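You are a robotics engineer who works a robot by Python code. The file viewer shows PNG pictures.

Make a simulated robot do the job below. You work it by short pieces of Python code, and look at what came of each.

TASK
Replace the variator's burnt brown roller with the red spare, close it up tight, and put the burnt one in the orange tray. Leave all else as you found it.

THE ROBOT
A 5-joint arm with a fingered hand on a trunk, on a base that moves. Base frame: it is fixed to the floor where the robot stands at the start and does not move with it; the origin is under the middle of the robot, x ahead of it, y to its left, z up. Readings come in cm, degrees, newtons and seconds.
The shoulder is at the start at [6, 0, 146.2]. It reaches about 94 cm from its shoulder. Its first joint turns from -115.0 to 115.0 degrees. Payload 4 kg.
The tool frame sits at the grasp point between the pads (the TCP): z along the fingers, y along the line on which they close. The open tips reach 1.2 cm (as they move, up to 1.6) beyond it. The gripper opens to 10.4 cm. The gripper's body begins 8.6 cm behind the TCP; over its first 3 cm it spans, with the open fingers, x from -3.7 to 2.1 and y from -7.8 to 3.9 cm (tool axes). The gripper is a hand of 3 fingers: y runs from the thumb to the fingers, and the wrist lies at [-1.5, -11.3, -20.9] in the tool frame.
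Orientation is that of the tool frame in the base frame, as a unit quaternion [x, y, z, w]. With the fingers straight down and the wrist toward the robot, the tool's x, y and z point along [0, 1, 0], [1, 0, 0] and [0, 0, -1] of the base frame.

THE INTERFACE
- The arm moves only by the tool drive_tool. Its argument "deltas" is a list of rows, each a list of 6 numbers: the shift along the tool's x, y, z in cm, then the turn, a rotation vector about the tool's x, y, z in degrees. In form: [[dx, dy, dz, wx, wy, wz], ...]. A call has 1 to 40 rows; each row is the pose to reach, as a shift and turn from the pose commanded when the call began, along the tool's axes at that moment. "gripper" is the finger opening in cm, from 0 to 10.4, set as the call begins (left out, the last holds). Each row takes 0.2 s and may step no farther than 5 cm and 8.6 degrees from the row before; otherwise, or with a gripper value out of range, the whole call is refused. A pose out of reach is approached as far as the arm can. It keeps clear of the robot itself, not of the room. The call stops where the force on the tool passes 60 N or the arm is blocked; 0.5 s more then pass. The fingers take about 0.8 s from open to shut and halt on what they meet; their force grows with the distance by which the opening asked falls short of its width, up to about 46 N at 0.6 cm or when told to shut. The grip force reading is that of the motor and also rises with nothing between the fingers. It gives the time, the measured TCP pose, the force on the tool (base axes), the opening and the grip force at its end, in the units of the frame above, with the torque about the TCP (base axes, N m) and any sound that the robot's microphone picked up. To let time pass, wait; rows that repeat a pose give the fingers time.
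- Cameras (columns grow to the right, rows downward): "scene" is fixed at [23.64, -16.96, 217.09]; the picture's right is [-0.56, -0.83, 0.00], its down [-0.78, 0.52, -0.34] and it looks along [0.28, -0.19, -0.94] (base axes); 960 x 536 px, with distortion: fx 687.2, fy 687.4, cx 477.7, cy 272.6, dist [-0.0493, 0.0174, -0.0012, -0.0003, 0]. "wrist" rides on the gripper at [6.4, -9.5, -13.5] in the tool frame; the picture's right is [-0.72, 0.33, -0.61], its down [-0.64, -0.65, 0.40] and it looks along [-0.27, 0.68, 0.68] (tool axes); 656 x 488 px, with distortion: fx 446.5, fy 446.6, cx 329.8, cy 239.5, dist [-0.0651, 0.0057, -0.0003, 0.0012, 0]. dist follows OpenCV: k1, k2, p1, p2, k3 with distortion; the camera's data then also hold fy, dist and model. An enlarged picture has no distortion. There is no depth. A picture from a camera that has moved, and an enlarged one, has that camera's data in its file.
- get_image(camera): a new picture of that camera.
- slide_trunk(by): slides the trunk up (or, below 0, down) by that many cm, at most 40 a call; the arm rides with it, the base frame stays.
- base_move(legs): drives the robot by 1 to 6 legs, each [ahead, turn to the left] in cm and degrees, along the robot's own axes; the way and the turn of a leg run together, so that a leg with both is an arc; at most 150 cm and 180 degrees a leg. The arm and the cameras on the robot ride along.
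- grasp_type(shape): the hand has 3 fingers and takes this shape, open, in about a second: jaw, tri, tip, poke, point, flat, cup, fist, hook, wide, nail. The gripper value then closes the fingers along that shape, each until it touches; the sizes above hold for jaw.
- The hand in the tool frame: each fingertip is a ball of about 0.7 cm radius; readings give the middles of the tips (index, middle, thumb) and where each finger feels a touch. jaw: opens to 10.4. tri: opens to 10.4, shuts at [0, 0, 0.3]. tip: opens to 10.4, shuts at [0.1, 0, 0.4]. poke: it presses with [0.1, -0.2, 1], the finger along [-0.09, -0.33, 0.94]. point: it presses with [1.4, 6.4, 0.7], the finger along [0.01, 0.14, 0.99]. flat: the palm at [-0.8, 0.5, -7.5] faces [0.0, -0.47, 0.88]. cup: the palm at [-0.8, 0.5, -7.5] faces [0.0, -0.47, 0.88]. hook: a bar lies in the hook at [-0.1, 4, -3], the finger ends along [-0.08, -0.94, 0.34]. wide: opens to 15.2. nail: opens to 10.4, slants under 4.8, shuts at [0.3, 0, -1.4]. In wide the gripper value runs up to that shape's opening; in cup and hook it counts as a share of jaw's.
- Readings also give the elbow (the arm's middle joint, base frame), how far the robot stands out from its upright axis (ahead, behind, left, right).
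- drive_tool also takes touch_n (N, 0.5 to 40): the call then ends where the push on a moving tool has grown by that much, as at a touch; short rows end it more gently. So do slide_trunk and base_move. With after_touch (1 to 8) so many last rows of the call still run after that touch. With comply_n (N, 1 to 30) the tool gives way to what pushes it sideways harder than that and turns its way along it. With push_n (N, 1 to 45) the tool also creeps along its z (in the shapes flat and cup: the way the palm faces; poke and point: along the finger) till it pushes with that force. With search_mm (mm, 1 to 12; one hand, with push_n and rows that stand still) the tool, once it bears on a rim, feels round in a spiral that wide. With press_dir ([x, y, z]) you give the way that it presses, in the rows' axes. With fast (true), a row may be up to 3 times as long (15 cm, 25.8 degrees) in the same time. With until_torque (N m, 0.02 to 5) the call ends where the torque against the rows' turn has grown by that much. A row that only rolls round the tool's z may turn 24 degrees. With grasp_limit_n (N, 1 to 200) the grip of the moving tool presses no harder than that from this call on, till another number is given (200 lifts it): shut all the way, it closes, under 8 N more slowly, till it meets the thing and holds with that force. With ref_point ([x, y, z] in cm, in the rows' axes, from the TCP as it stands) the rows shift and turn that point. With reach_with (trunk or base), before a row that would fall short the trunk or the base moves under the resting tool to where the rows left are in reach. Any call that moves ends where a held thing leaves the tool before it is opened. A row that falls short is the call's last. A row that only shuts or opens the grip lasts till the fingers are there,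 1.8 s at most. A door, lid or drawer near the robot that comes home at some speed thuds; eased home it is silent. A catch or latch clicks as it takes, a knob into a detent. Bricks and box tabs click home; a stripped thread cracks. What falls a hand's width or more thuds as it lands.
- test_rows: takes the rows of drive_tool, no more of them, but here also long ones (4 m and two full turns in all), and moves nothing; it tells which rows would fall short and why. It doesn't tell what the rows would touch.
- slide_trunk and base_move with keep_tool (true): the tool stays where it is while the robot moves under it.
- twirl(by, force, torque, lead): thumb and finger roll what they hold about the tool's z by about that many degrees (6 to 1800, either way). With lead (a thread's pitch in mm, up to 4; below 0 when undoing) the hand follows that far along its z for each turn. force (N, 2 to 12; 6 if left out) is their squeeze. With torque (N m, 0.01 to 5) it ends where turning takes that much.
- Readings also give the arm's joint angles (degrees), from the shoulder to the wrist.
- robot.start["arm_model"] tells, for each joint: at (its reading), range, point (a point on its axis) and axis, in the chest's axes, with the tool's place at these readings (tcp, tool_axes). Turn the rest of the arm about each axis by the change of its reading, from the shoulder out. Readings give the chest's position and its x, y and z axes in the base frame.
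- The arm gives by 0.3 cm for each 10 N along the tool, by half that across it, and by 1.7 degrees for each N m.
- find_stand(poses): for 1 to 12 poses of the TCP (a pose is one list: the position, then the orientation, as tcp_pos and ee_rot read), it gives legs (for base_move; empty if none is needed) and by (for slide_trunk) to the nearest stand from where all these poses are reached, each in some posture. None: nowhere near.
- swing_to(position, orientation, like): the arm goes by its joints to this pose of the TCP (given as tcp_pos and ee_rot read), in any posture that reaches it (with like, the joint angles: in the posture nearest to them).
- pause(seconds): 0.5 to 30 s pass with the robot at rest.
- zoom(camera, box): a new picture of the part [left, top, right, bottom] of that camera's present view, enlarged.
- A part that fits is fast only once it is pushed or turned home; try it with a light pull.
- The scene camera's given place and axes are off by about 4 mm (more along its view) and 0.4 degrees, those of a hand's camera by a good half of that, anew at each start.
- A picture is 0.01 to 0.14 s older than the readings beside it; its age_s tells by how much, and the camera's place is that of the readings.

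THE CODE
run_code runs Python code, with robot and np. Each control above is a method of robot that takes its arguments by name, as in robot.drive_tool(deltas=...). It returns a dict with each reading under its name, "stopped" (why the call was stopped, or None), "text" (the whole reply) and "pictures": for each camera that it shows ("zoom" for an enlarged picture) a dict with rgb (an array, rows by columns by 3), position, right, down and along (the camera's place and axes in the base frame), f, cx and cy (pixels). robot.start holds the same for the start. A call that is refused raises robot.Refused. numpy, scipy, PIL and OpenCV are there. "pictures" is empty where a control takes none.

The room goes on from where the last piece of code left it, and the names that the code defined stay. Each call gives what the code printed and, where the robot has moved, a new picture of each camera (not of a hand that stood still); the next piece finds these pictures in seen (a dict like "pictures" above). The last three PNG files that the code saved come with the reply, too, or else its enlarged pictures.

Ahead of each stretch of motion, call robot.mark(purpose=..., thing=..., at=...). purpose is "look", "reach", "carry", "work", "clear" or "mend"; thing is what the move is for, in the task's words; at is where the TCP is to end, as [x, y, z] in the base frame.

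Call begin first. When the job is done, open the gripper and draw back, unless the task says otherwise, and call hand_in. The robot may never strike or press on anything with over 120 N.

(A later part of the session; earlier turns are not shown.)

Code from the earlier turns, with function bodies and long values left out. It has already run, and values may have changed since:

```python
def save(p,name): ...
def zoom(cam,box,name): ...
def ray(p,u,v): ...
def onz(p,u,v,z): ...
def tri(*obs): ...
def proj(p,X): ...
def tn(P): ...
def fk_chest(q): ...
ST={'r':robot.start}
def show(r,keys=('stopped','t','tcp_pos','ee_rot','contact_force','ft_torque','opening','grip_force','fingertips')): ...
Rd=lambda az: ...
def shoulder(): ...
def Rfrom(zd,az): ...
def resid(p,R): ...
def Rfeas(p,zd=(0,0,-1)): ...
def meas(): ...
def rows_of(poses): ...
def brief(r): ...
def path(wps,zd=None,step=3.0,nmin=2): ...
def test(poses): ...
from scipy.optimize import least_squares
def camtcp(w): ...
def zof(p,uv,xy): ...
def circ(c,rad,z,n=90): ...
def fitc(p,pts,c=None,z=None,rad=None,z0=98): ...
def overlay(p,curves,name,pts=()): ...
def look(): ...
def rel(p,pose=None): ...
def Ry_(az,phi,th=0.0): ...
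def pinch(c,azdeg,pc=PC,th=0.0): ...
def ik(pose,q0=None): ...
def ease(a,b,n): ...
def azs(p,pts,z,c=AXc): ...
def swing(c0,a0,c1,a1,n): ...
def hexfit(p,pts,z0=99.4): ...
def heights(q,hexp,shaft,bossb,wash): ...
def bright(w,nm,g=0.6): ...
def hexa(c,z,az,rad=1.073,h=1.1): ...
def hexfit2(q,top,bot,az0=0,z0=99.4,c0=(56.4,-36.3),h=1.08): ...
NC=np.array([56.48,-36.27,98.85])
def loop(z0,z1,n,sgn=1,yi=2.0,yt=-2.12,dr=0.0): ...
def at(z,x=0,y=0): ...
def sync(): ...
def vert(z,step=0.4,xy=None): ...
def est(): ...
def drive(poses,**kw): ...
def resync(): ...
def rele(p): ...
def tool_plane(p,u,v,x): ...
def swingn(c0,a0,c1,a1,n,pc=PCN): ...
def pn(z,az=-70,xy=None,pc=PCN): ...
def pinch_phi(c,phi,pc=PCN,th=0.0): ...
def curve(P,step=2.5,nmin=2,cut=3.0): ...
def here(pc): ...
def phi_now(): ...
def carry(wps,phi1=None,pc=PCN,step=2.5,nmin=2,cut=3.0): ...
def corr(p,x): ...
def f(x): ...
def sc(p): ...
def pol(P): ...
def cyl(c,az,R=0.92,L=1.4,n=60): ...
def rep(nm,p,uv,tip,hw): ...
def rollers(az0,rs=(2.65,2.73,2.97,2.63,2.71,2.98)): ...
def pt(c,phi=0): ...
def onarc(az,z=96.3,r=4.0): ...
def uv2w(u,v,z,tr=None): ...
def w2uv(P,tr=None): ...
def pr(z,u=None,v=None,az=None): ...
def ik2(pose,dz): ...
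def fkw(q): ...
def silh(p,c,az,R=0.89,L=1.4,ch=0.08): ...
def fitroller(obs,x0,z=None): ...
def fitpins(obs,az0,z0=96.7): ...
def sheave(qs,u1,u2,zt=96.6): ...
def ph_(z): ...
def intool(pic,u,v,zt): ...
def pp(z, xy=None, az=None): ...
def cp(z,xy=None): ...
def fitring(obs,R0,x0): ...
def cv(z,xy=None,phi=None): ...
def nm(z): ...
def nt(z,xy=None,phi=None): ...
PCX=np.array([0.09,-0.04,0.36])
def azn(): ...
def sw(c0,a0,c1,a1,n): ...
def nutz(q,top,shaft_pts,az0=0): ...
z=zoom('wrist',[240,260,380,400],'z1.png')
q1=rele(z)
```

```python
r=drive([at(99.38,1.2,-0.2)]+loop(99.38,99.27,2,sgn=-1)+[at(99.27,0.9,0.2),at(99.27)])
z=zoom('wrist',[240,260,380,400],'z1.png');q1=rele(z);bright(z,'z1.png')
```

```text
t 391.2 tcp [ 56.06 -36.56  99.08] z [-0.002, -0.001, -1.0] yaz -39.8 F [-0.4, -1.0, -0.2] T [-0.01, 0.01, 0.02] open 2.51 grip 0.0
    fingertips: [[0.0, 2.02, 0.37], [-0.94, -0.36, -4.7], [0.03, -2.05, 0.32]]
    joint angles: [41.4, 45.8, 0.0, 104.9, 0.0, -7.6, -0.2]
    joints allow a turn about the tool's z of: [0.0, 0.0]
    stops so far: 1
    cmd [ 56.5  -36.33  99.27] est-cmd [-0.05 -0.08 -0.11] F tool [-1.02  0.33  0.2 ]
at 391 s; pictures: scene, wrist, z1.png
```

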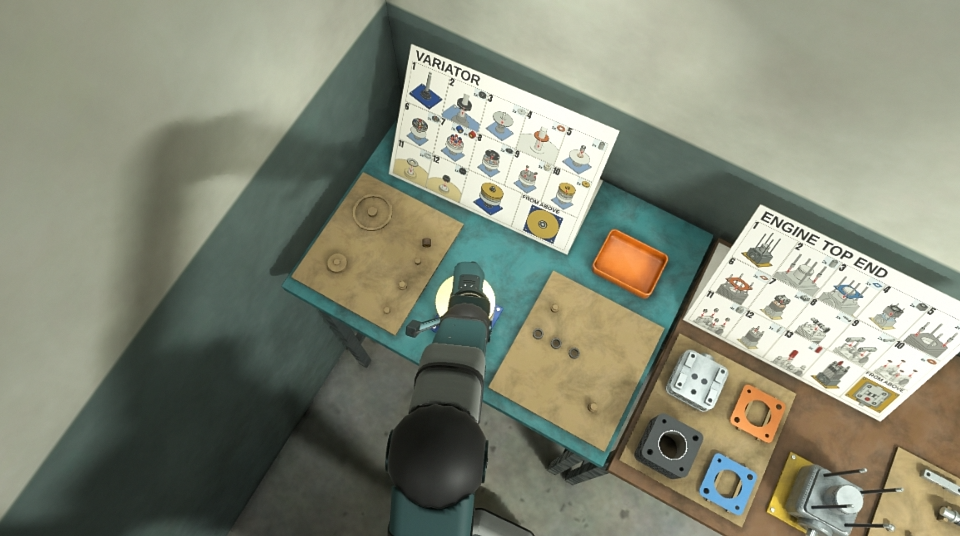

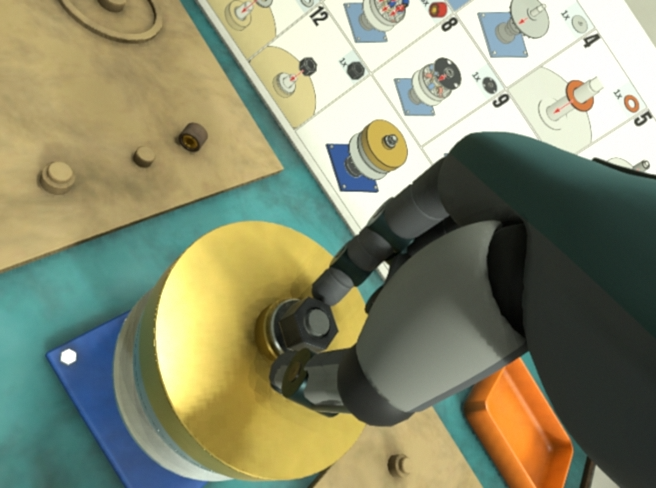

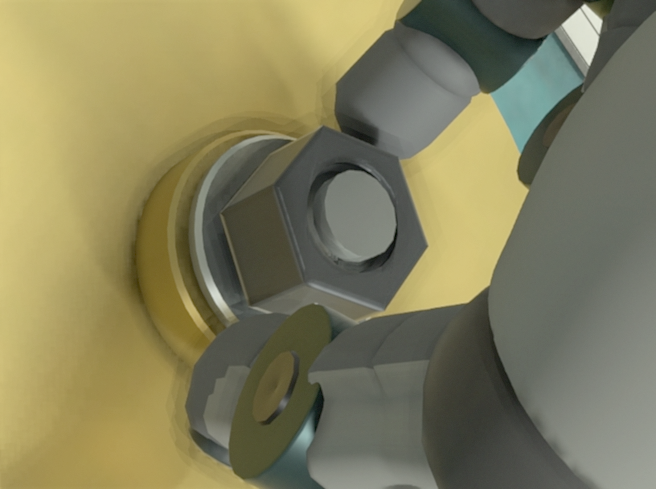

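```python
x=nutz(q1,[(323,126),(396,157),(428,245),(383,310),(304,282),(274,185)],[(325,203),(335,178),(356,169),(381,182),(397,214),(393,244),(372,261),(344,249)])
z2=zoom('wrist',[275,275,355,355],'z2.png');bright(z2,'z2.png',0.5)
```

```text
shaft [ 56.43 -36.29] e 0.032 nut top z 99.44 corner az 8.8 err 2.4
at 391 s; pictures: z2.png
```

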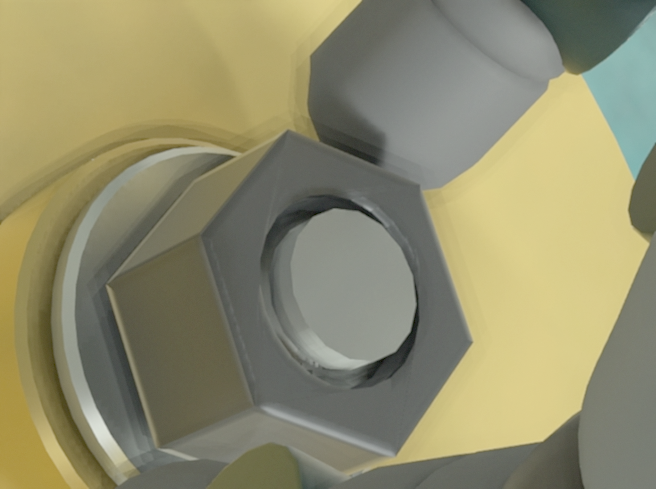

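```python
robot.mark(purpose='work',thing='nut (tighten)',at=pinch(NC,-60,PCX)[0][0].tolist())
PCX=np.array([0.03,-0.03,0.35]);cT=np.array([56.49,-36.31,98.9])
r=drive(sw(here(PCX),azn(),cT,-20,6))
r=drive([ST['cmd']],gripper=0,grasp_limit_n=30)
if r['grip_force']<25: r=drive([ST['cmd']]*3)
z=zoom('wrist',[240,260,380,400],'z1.png');q1=rele(z);bright(z,'z1.png')
```

```text
t 393.0 tcp [ 56.1  -36.44  98.99] z [-0.086, -0.237, -0.968] yaz -20.0 F [0.1, 0.2, -0.8] T [0.01, 0.02, -0.02] open 2.51 grip 0.0
    fingertips: [[0.0, 2.02, 0.37], [-0.94, -0.36, -4.7], [0.03, -2.05, 0.32]]
    joint angles: [39.8, 45.7, 0.0, 106.3, 0.0, -11.3, -23.3]
    joints allow a turn about the tool's z of: [0.0, 0.0]
    stops so far: 1
    cmd [ 56.54 -36.27  99.25] est-cmd [-0.07  0.02 -0.2 ] F tool [0.42 0.03 0.72]
t 394.3 tcp [ 56.14 -36.46  98.96] z [-0.086, -0.237, -0.968] yaz -20.0 F [0.2, -0.6, 0.9] T [-0.01, -0.01, 0.0] open 1.16 grip 29.6
    mean force: [0.28, -0.69, 0.09]
    fingertips: [[0.01, 1.28, 0.42], [-0.94, -0.31, -5.17], [0.03, -1.35, 0.27]]
    touch: [[0.08, 1.03, 0.46], -, [0.04, -0.9, 0.3]]
    joint angles: [39.8, 45.7, 0.0, 106.2, 0.0, -11.4, -23.2]
    joints allow a turn about the tool's z of: [0.0, 0.0]
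    stops so far: 1
    cmd [ 56.54 -36.27  99.25] est-cmd [ 0.03 -0.05 -0.13] F tool [-0.56  0.5   0.05]
at 394 s; pictures: scene, wrist, z1.png
```

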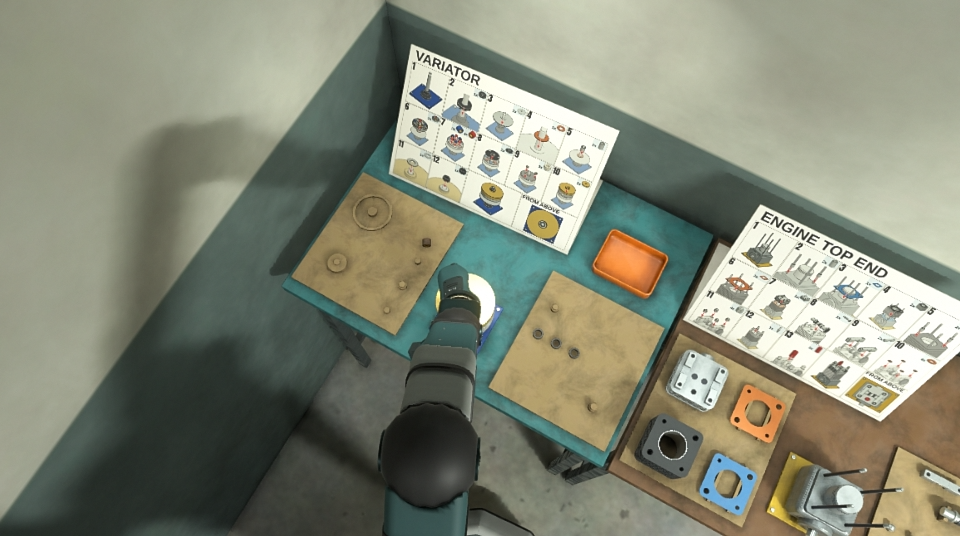

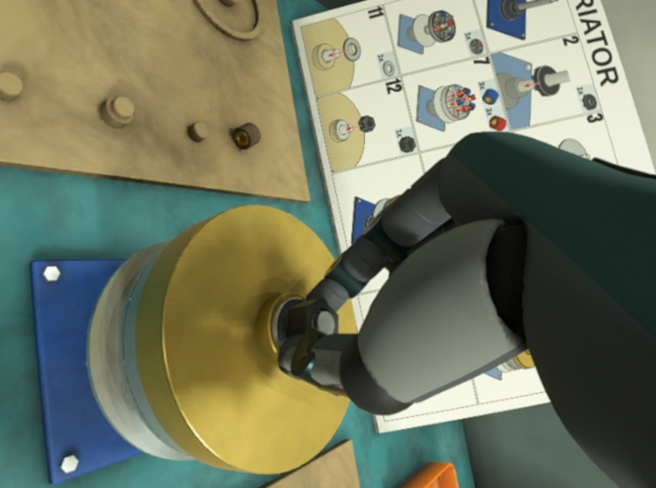

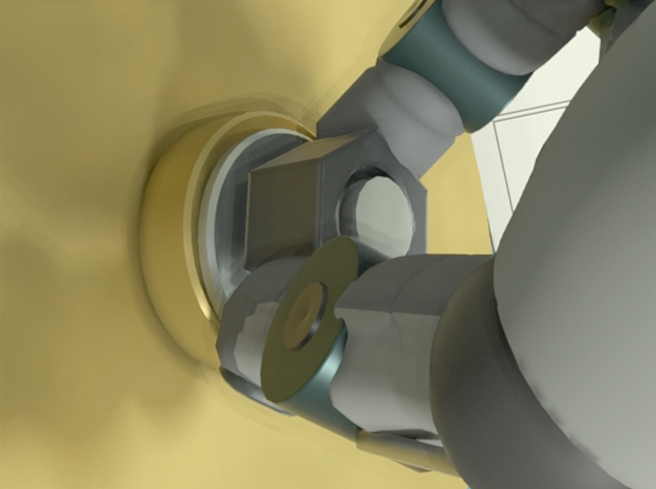

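```python
r=drive(sw(cT,-20,cT,-47,9)+[pinch(cT,-47,PCX)[0]]*2,until_torque=0.3)
z=zoom('wrist',[240,260,380,400],'z1.png');q1=rele(z);bright(z,'z1.png')
```

```text
t 396.8 tcp [ 56.05 -36.58  98.98] z [0.062, 0.061, -0.996] yaz -47.1 F [3.3, -0.8, 0.1] T [-0.07, 0.01, 0.03] open 1.12 grip 30.2
    mean force: [3.05, 0.68, -0.04]
    fingertips: [[0.09, 1.4, 0.46], [-0.91, -0.26, -5.83], [-0.07, -1.37, 0.18]]
    touch: [[0.18, 1.06, 0.42], -, [0.01, -0.88, 0.22]]
    joint angles: [41.9, 45.8, 0.0, 105.6, 0.0, -8.5, 8.3]
    joints allow a turn about the tool's z of: [0.0, 0.0]
    stops so far: 1
    cmd [ 56.47 -36.37  99.25] est-cmd [-0.07 -0.01 -0.14] F tool [2.68 1.58 0.27]
at 397 s; pictures: scene, wrist, z1.png
```

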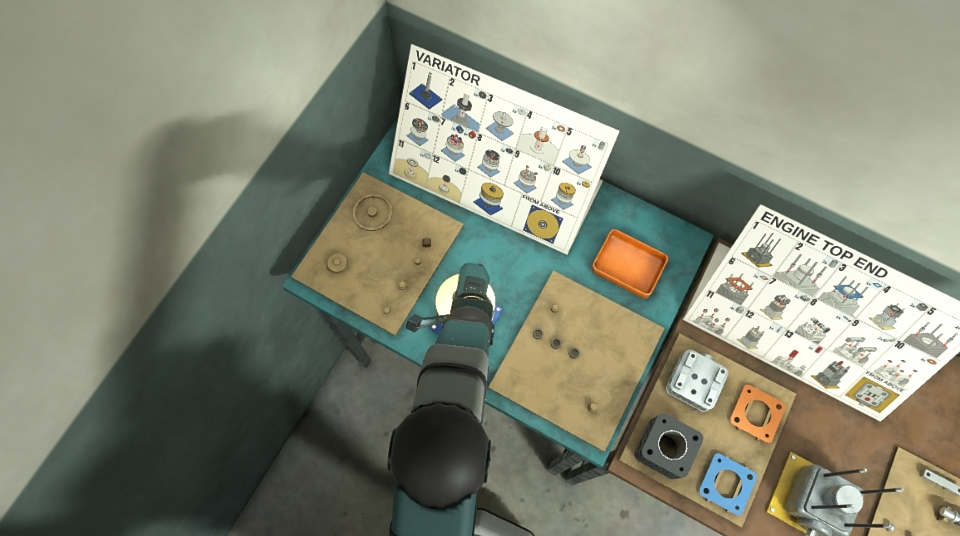

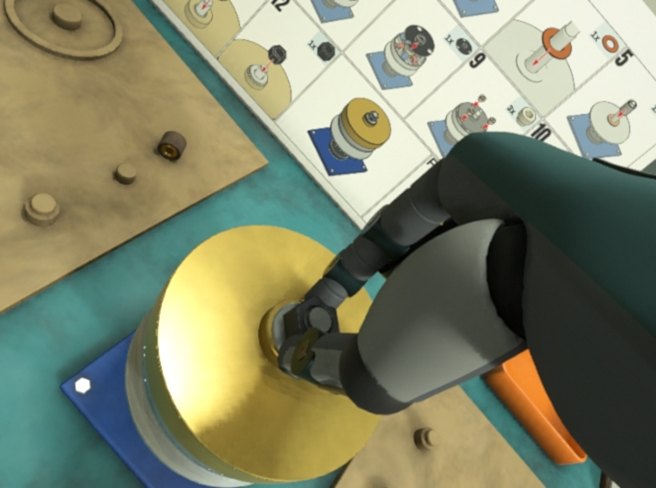

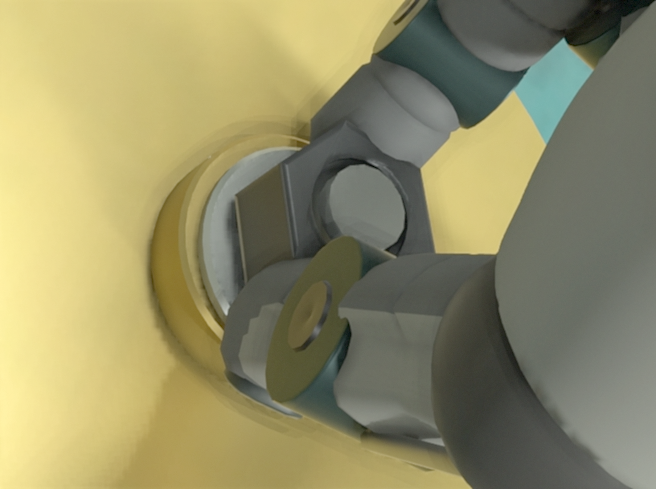

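```python
r=drive(sw(cT,-47,cT+[0.02,0.02,0],-76,10)+[pinch(cT+[0.02,0.02,0],-76,PCX)[0]]*2,until_torque=0.3)
z=zoom('wrist',[240,260,380,400],'z1.png');q1=rele(z);bright(z,'z1.png')
```

```text
t 399.6 tcp [ 55.98 -36.51  98.78] z [0.489, 0.121, -0.864] yaz -75.9 F [1.2, -0.1, -0.4] T [0.02, 0.03, 0.03] open 1.12 grip 29.8
    mean force: [0.27, 0.07, -0.2]
    fingertips: [[0.09, 1.4, 0.46], [-0.91, -0.26, -5.83], [0.09, -1.42, 0.3]]
    touch: [[0.14, 0.97, 0.32], -, [0.1, -0.99, 0.4]]
    joint angles: [43.5, 47.1, 0.0, 113.8, 0.0, -27.4, 44.1]
    joints allow a turn about the tool's z of: [0.0, 0.0]
    stops so far: 1
    cmd [ 56.32 -36.37  99.19] est-cmd [-0.08 -0.02 -0.17] F tool [ 0.14 -0.    0.31]
at 400 s; pictures: scene, wrist, z1.png
```

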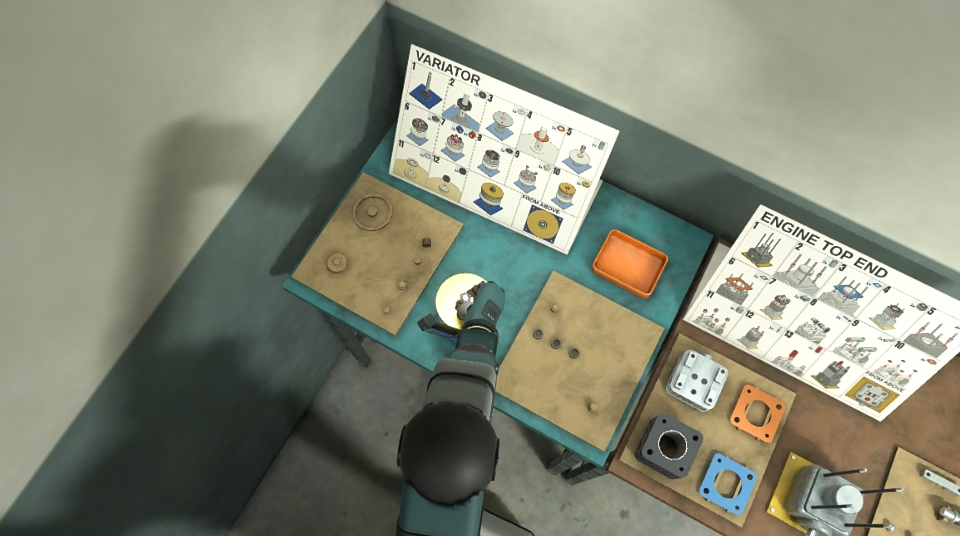

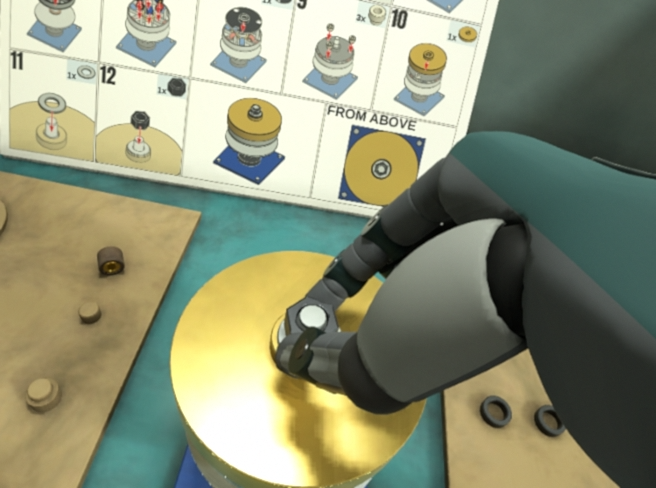

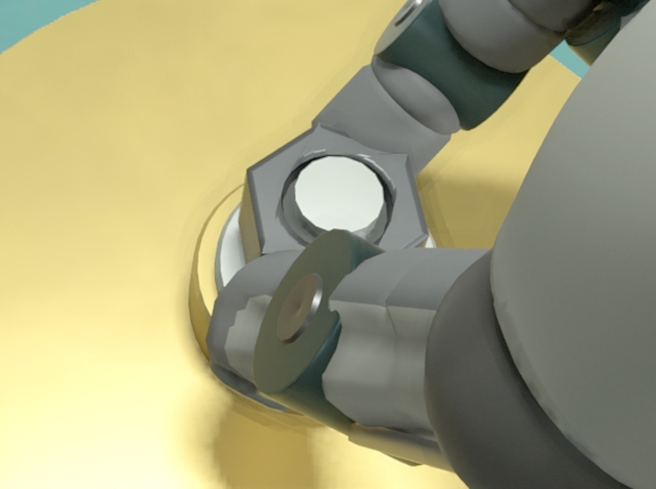

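```python
x=nutz(q1,[(317,124),(247,170),(409,153),(430,237),(263,254)],[(295,192),(302,168),(330,155),(362,163),(384,195),(379,220),(305,218)])
cT=np.array([56.51,-36.29,98.92])
def regrip(a,lim=30):
    r=drive([ST['cmd']],gripper=2.7)
    n=max(3,int(np.ceil(abs(a-azn())/4.4)))
    r=drive(sw(here(PCX),azn(),cT,a,n))
    r=drive([ST['cmd']],gripper=0,grasp_limit_n=lim)
    if r['grip_force']<0.8*lim: r=drive([ST['cmd']]*3)
    return r
r=regrip(-14)
r=drive(sw(cT,-14,cT,-74,17)+[pinch(cT,-74,PCX)[0]]*2,until_torque=0.22)
z=zoom('wrist',[240,260,380,400],'z1.png');q1=rele(z);bright(z,'z1.png')
```

```text
shaft [ 56.38 -36.29] e 0.038 nut top z 99.42 corner az 16.6 err 2.4
t 400.9 tcp [ 55.98 -36.47  98.81] z [0.489, 0.121, -0.864] yaz -75.9 F [0.0, -0.6, 0.2] T [0.02, 0.03, 0.01] open 2.71 grip 0.1
    mean force: [0.16, -0.06, -0.15]
    fingertips: [[-0.01, 2.16, 0.48], [-0.92, -0.32, -5.01], [-0.02, -2.11, 0.29]]
    joint angles: [43.5, 47.1, 0.0, 113.8, 0.0, -27.3, 44.2]
    joints allow a turn about the tool's z of: [0.0, 0.0]
    stops so far: 1
    cmd [ 56.32 -36.37  99.19] est-cmd [-0.09 -0.   -0.19] F tool [0.05 0.1  0.2 ]
t 404.4 tcp [ 56.16 -36.33  99.19] z [-0.084, -0.321, -0.943] yaz -13.9 F [-0.2, -0.1, -0.3] T [0.0, 0.02, 0.0] open 2.59 grip 0.0
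    fingertips: [[-0.01, 2.16, 0.48], [-0.89, -0.37, -4.76], [-0.02, -2.11, 0.29]]
    joint angles: [39.3, 45.5, 0.0, 107.4, 0.0, -13.8, -30.5]
    joints allow a turn about the tool's z of: [0.0, 0.0]
    stops so far: 1
    cmd [ 56.56 -36.21  99.26] est-cmd [-0.03 -0.05 -0.07] F tool [-0.04 -0.17  0.33]
t 405.9 tcp [ 56.16 -36.32  99.15] z [-0.083, -0.322, -0.943] yaz -14.0 F [0.4, -0.6, 0.3] T [-0.03, -0.04, 0.0] open 1.21 grip 29.4
    mean force: [0.18, -0.35, 0.22]
    fingertips: [[-0.05, 1.3, 0.33], [-0.76, -0.32, -5.26], [-0.03, -1.41, 0.2]]
    touch: [[0.08, 1.08, 0.37], -, [0.06, -0.88, 0.23]]
    joint angles: [39.3, 45.5, 0.0, 107.5, 0.0, -14.0, -30.4]
    joints allow a turn about the tool's z of: [0.0, 0.0]
    stops so far: 1
    cmd [ 56.56 -36.21  99.26] est-cmd [-0.04 -0.03 -0.08] F tool [-0.35  0.26 -0.11]
t 409.9 tcp [ 56.09 -36.53  99.08] z [0.45, 0.128, -0.884] yaz -74.0 F [2.0, 2.0, 0.5] T [-0.01, 0.05, 0.0] open 1.16 grip 29.7
    mean force: [2.66, 2.36, -0.08]
    fingertips: [[-0.05, 1.3, 0.33], [-0.81, -0.21, -5.91], [-0.03, -1.37, 0.32]]
    touch: [[0.0, 0.87, 0.4], -, [0.02, -0.96, 0.22]]
    joint angles: [43.4, 46.7, 0.0, 112.9, 0.0, -24.8, 41.5]
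    joints allow a turn about the tool's z of: [0.0, 0.0]
    stops so far: 1
    cmd [ 56.33 -36.37  99.21] est-cmd [-0.02 -0.04 -0.13] F tool [ 2.79 -1.54  1.58]
at 410 s; pictures: scene, wrist, z1.png
```

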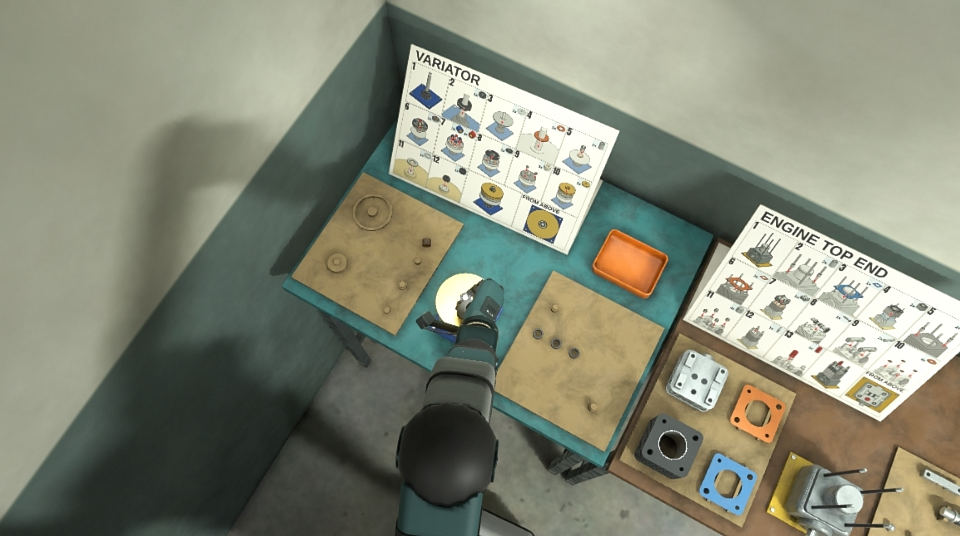

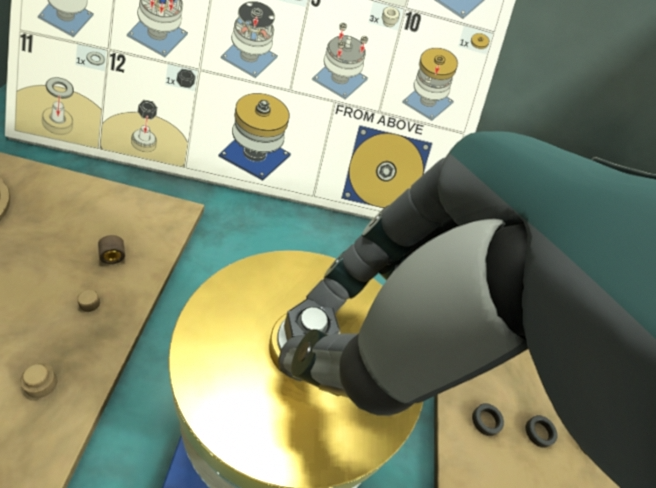

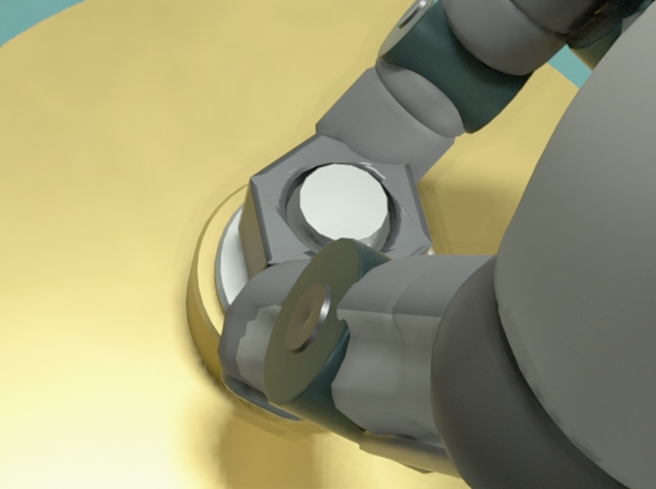

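```python
x=nutz(q1,[(320,133),(251,177),(410,164),(434,249),(268,265)],[(300,202),(307,177),(335,163),(367,172),(388,204),(383,228),(310,227)])
for k in range(2):
    r=regrip(-14)
    r=drive(sw(cT,-14,cT,-74,17)+[pinch(cT,-74,PCX)[0]]*2,until_torque=0.22)
    ft=np.array(r['fingertips'])
    if r['stopped'] or r['ft_torque'][2]>0.08 or abs(ft[0,0]-ft[2,0])>0.35 or 'sound' in r['text']: break
z=zoom('wrist',[240,260,380,400],'z1.png');q1=rele(z);bright(z,'z1.png');print(k)
```

```text
shaft [ 56.38 -36.29] e 0.025 nut top z 99.38 corner az 18.9 err 2.9
t 411.2 tcp [ 56.05 -36.58  99.12] z [0.45, 0.128, -0.884] yaz -74.0 F [-0.4, -0.3, -0.2] T [-0.01, 0.03, 0.0] open 2.72 grip 0.0
    mean force: [0.54, 0.45, -0.31]
    fingertips: [[0.02, 2.11, 0.42], [-0.91, -0.4, -4.83], [0.02, -2.09, 0.35]]
    joint angles: [43.5, 46.6, 0.0, 112.9, 0.0, -24.7, 41.4]
    joints allow a turn about the tool's z of: [0.0, 0.0]
    stops so far: 1
    cmd [ 56.33 -36.37  99.21] est-cmd [-0.07 -0.13 -0.06] F tool [ 0.42 -0.28  0.58]
t 414.5 tcp [ 56.17 -36.34  99.03] z [-0.083, -0.323, -0.943] yaz -14.0 F [0.1, 0.4, -0.6] T [-0.04, -0.01, 0.01] open 2.71 grip 0.0
    fingertips: [[0.02, 2.11, 0.42], [-0.92, -0.3, -4.75], [-0.06, -2.14, 0.29]]
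    joint angles: [39.3, 45.5, 0.0, 107.5, 0.0, -14.0, -30.6]
    joints allow a turn about the tool's z of: [0.0, 0.0]
    stops so far: 1
    cmd [ 56.56 -36.21  99.26] est-cmd [-0.04 -0.04 -0.08] F tool [0.59 0.   0.43]
t 415.6 tcp [ 56.25 -36.38  99.  ] z [-0.081, -0.323, -0.943] yaz -14.1 F [1.0, -1.5, 0.4] T [-0.04, 0.01, 0.04] open 1.36 grip 29.7
    mean force: [0.7, -0.2, 0.16]
    fingertips: [[-0.02, 1.3, 0.38], [-0.88, -0.31, -4.93], [0.03, -1.47, 0.33]]
    touch: [[-0.01, 0.86, 0.41], -, [0.0, -1.06, 0.19]]
    joint angles: [39.3, 45.6, 0.0, 107.4, 0.0, -14.0, -30.5]
    joints allow a turn about the tool's z of: [0.0, 0.0]
    stops so far: 1
    cmd [ 56.56 -36.21  99.26] est-cmd [-0.01 -0.06 -0.13] F tool [-0.08  0.73 -0.14]
t 419.6 tcp [ 55.94 -36.5   99.01] z [0.452, 0.129, -0.883] yaz -73.8 F [2.0, -0.5, 0.3] T [-0.04, 0.06, 0.02] open 0.97 grip 29.2
    mean force: [2.06, -0.52, 0.24]
    fingertips: [[0.0, 1.24, 0.33], [-0.8, -0.22, -5.91], [0.03, -1.47, 0.33]]
    touch: [[0.05, 0.92, 0.38], -, [-0.04, -1.03, 0.34]]
    joint angles: [43.4, 46.6, 0.0, 112.9, 0.0, -24.8, 41.4]
    joints allow a turn about the tool's z of: [0.0, 0.0]
    stops so far: 1
    cmd [ 56.33 -36.37  99.21] est-cmd [ 0.02 -0.07 -0.03] F tool [1.73 1.07 0.66]
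t 420.9 tcp [ 55.94 -36.33  99.1 ] z [0.452, 0.129, -0.883] yaz -73.8 F [-0.5, -0.1, -0.1] T [0.01, -0.01, -0.03] open 2.83 grip 0.1
    mean force: [0.62, -0.11, -0.77]
    fingertips: [[-0.02, 2.12, 0.31], [-0.87, -0.39, -5.09], [-0.05, -2.1, 0.34]]
    joint angles: [43.4, 46.4, 0.0, 113.0, 0.0, -24.7, 41.4]
    joints allow a turn about the tool's z of: [0.0, 0.0]
    stops so far: 1
    cmd [ 56.33 -36.37  99.21] est-cmd [ 0.   -0.06  0.09] F tool [0.14 0.28 0.95]
t 424.1 tcp [ 56.24 -36.31  98.96] z [-0.084, -0.321, -0.943] yaz -14.0 F [0.3, 0.9, -0.2] T [0.01, -0.02, 0.01] open 2.82 grip 0.0
    fingertips: [[-0.02, 2.12, 0.31], [-0.87, -0.36, -4.65], [-0.05, -2.1, 0.34]]
    joint angles: [39.3, 45.5, 0.0, 107.5, 0.0, -14.0, -30.4]
    joints allow a turn about the tool's z of: [0.0, 0.0]
    stops so far: 1
    cmd [ 56.56 -36.21  99.26] est-cmd [-0.04 -0.03 -0.08] F tool [ 0.96  0.07 -0.13]
t 425.2 tcp [ 56.27 -36.35  98.92] z [-0.083, -0.32, -0.944] yaz -14.1 F [0.4, -0.9, -0.9] T [-0.02, -0.05, 0.02] open 1.61 grip 30.2
    mean force: [0.5, 0.12, 0.36]
    fingertips: [[0.08, 1.32, 0.41], [-0.9, -0.33, -4.91], [0.0, -1.4, 0.25]]
    touch: [[-0.05, 0.99, 0.42], -, [0.05, -0.87, 0.15]]
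    joint angles: [39.3, 45.5, 0.0, 107.5, 0.0, -14.0, -30.3]
    joints allow a turn about the tool's z of: [0.0, 0.0]
    stops so far: 1
    cmd [ 56.56 -36.21  99.26] est-cmd [-0.03 -0.02 -0.08] F tool [ 0.1   0.46 -0.42]
t 429.2 tcp [ 55.96 -36.53  98.96] z [0.45, 0.129, -0.883] yaz -74.1 F [2.1, 0.7, -0.1] T [-0.03, 0.06, 0.01] open 1.25 grip 30.5
    mean force: [2.52, 1.82, 0.13]
    fingertips: [[0.08, 1.32, 0.41], [-0.76, -0.24, -5.81], [0.03, -1.34, 0.35]]
    touch: [[0.05, 0.94, 0.37], -, [0.06, -1.02, 0.36]]
    joint angles: [43.5, 46.7, 0.0, 112.9, 0.0, -24.8, 41.5]
    joints allow a turn about the tool's z of: [0.0, 0.0]
    stops so far: 1
    cmd [ 56.33 -36.37  99.21] est-cmd [-0.08 -0.12 -0.13] F tool [ 2.64 -1.05  1.26]
1
at 429 s; pictures: scene, wrist, z1.png
```

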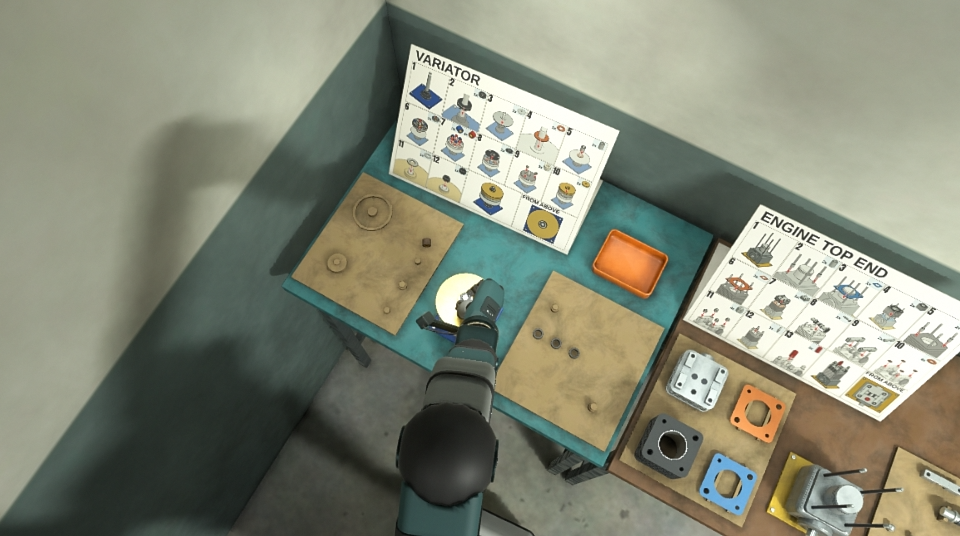

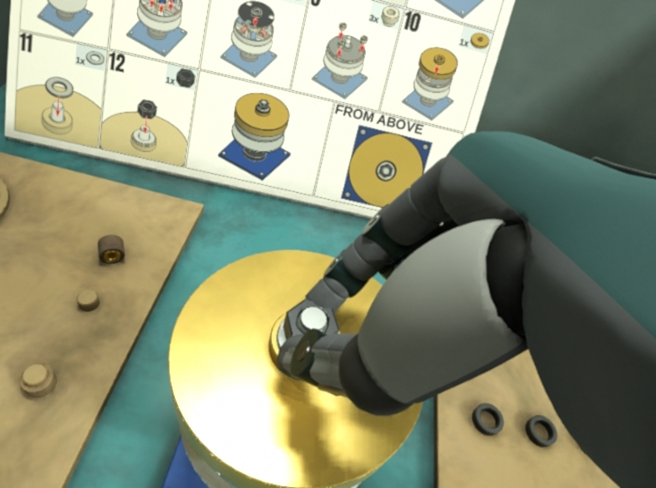

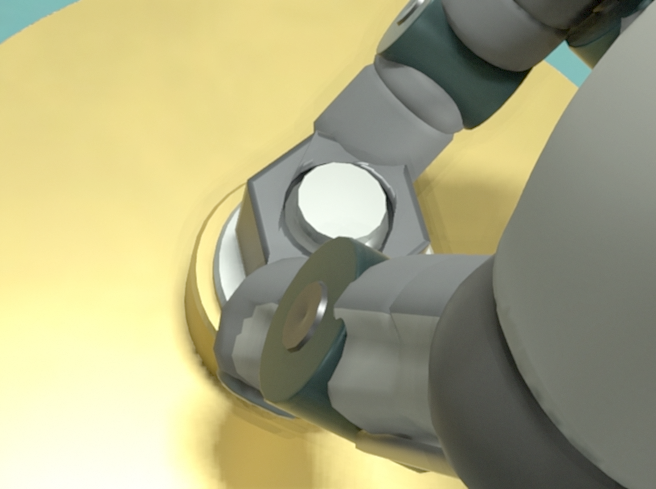

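```python
x=nutz(q1,[(317,133),(248,180),(407,166),(430,246),(266,262)],[(298,200),(305,175),(333,161),(365,170),(386,202),(381,226),(308,225)])
r=drive([ST['cmd']],gripper=2.7)
r=drive(sw(here(PCX),azn(),cT,-13,14))
z=zoom('wrist',[260,280,360,370],'z1.png');q1=rele(z);bright(z,'z1.png')
```

```text
shaft [ 56.35 -36.38] e 0.026 nut top z 99.34 corner az 19.1 err 2.3
t 430.5 tcp [ 55.93 -36.54  99.05] z [0.45, 0.128, -0.884] yaz -74.0 F [0.0, -0.5, -0.2] T [-0.03, -0.03, 0.03] open 2.86 grip 0.0
    mean force: [0.55, 0.25, -0.33]
    fingertips: [[0.03, 2.0, 0.37], [-0.87, -0.53, -4.89], [0.07, -2.21, 0.34]]
    joint angles: [43.4, 46.6, 0.0, 112.9, 0.0, -24.7, 41.4]
    joints allow a turn about the tool's z of: [0.0, 0.0]
    stops so far: 1
    cmd [ 56.33 -36.37  99.21] est-cmd [-0.01 -0.05 -0.06] F tool [ 0.37 -0.09  0.57]
t 433.7 tcp [ 56.16 -36.32  99.07] z [-0.08, -0.338, -0.938] yaz -13.0 F [-0.2, 0.4, 0.1] T [0.02, -0.04, -0.01] open 2.86 grip 0.0
    fingertips: [[0.05, 2.11, 0.38], [-0.94, -0.4, -4.83], [0.07, -2.21, 0.34]]
    joint angles: [39.2, 45.5, 0.0, 107.8, 0.0, -14.7, -31.7]
    joints allow a turn about the tool's z of: [0.0, 0.0]
    stops so far: 1
    cmd [ 56.56 -36.21  99.26] est-cmd [-0.03 -0.02 -0.09] F tool [ 0.29 -0.28 -0.21]
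at 434 s; pictures: scene, wrist, z1.png
```

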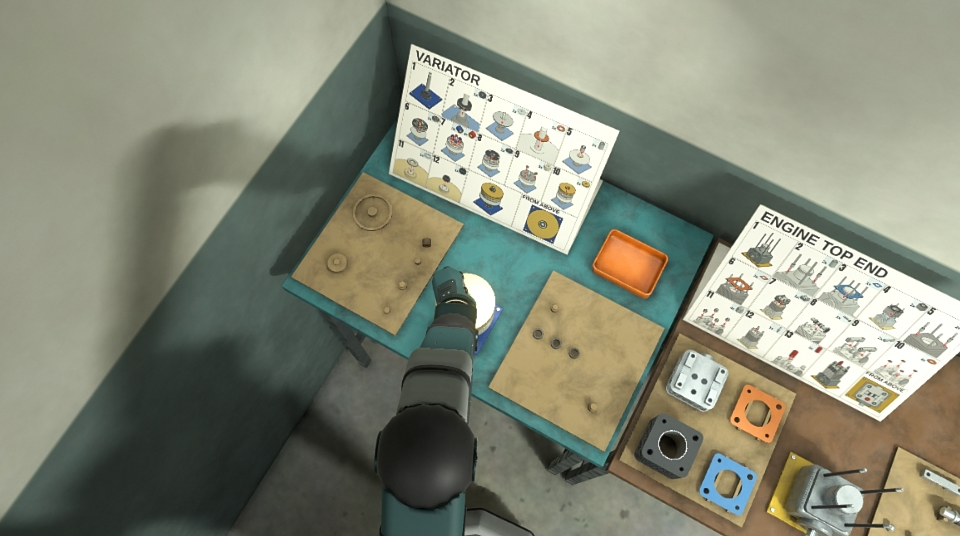

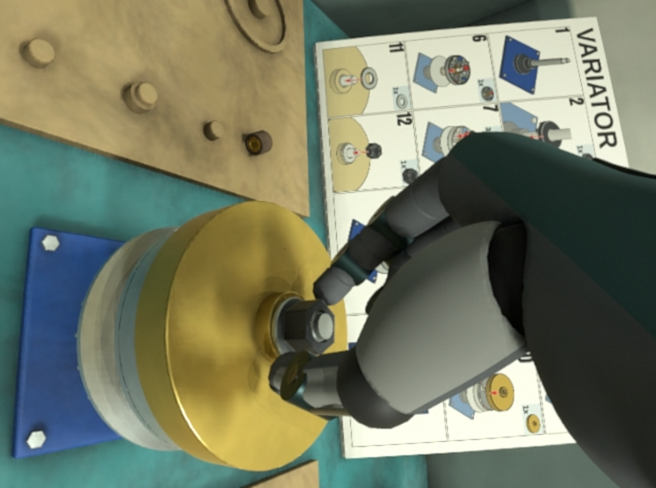

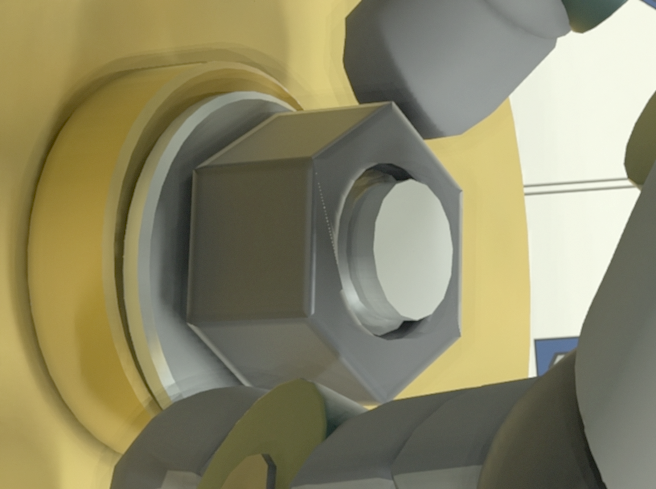

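```python
sp=[(373,248),(382,200),(410,179),(440,198),(454,248),(446,298),(416,320),(386,301)]
x=nutz(q1,[(392,101),(462,192),(461,335),(384,402),(311,314),(313,157)],sp)
c=fitc(q1,sp,z=99.6,rad=0.492)[0]
def zof(pt_,az):
    a=np.radians(az+60*np.arange(6));best=None
    for k in range(6):
        s=least_squares(lambda zz:proj(q1,[c[0]+1.073*np.cos(a[k]),c[1]+1.073*np.sin(a[k]),zz[0]])[0]-np.array(pt_),[98.3])
        if best is None or s.cost<best.cost: best=s
    return best.x[0],np.abs(best.fun).max()
print('bottom corners',zof((192,168),x[1]),zof((187,323),x[1]),zof((275,114),x[1]))
print('washer top edge',fitc(q1,[(150,255),(160,190),(190,135),(235,104),(270,101),(155,320),(172,375)],c=c))
print('washer outer',fitc(q1,[(137,255),(147,185),(180,127),(228,95),(142,320),(165,385)],c=c))
```

```text
shaft [ 56.5  -36.36] e 0.023 nut top z 99.38 corner az 20.4 err 2.5
bottom corners (np.float64(98.2655334031244), np.float64(1.5492837692271735)) (np.float64(98.2891062430233), np.float64(2.491956753584873)) (np.float64(98.27221607994066), np.float64(1.0636604800158977))
washer top edge (array([ 56.5 , -36.36]), 98.13, 1.192, 0.064)
washer outer (array([ 56.5 , -36.36]), 98.04, 1.233, 0.048)
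at 434 s; pictures: none, as the robot has not moved
```

```python
r=drive([ST['cmd']],gripper=0,grasp_limit_n=30)
r=drive(sw(cT,-13,cT,-74,17)+[pinch(cT,-74,PCX)[0]]*2,until_torque=0.22)
z=zoom('wrist',[240,260,380,400],'z1.png');q1=rele(z);bright(z,'z1.png')
```

```text
t 435.2 tcp [ 56.13 -36.37  99.04] z [-0.081, -0.338, -0.938] yaz -13.1 F [0.3, -0.5, 0.3] T [-0.04, -0.05, 0.04] open 1.27 grip 30.0
    mean force: [0.29, -0.38, 0.33]
    fingertips: [[-0.05, 1.36, 0.35], [-0.94, -0.33, -5.16], [0.02, -1.43, 0.21]]
    touch: [[-0.04, 0.99, 0.41], -, [-0.02, -0.91, 0.11]]
    joint angles: [39.2, 45.5, 0.0, 107.8, 0.0, -14.7, -31.6]
    joints allow a turn about the tool's z of: [0.0, 0.0]
    stops so far: 1
    cmd [ 56.56 -36.21  99.26] est-cmd [-0.03 -0.01 -0.09] F tool [-0.4   0.37 -0.2 ]
t 439.2 tcp [ 55.92 -36.44  98.83] z [0.454, 0.127, -0.882] yaz -73.9 F [1.7, 1.5, -0.5] T [-0.01, 0.03, 0.02] open 1.24 grip 30.1
    mean force: [1.64, 0.96, -0.63]
    fingertips: [[0.07, 1.27, 0.4], [-0.87, -0.22, -5.85], [0.02, -1.43, 0.21]]
    touch: [[-0.03, 0.97, 0.4], -, [0.08, -0.89, 0.37]]
    joint angles: [43.4, 46.6, 0.0, 113.1, 0.0, -25.1, 41.5]
    joints allow a turn about the tool's z of: [0.0, 0.0]
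    stops so far: 1
    cmd [ 56.33 -36.37  99.21] est-cmd [-0.04 -0.02 -0.06] F tool [ 1.33 -0.47  1.42]
at 439 s; pictures: scene, wrist, z1.png
```

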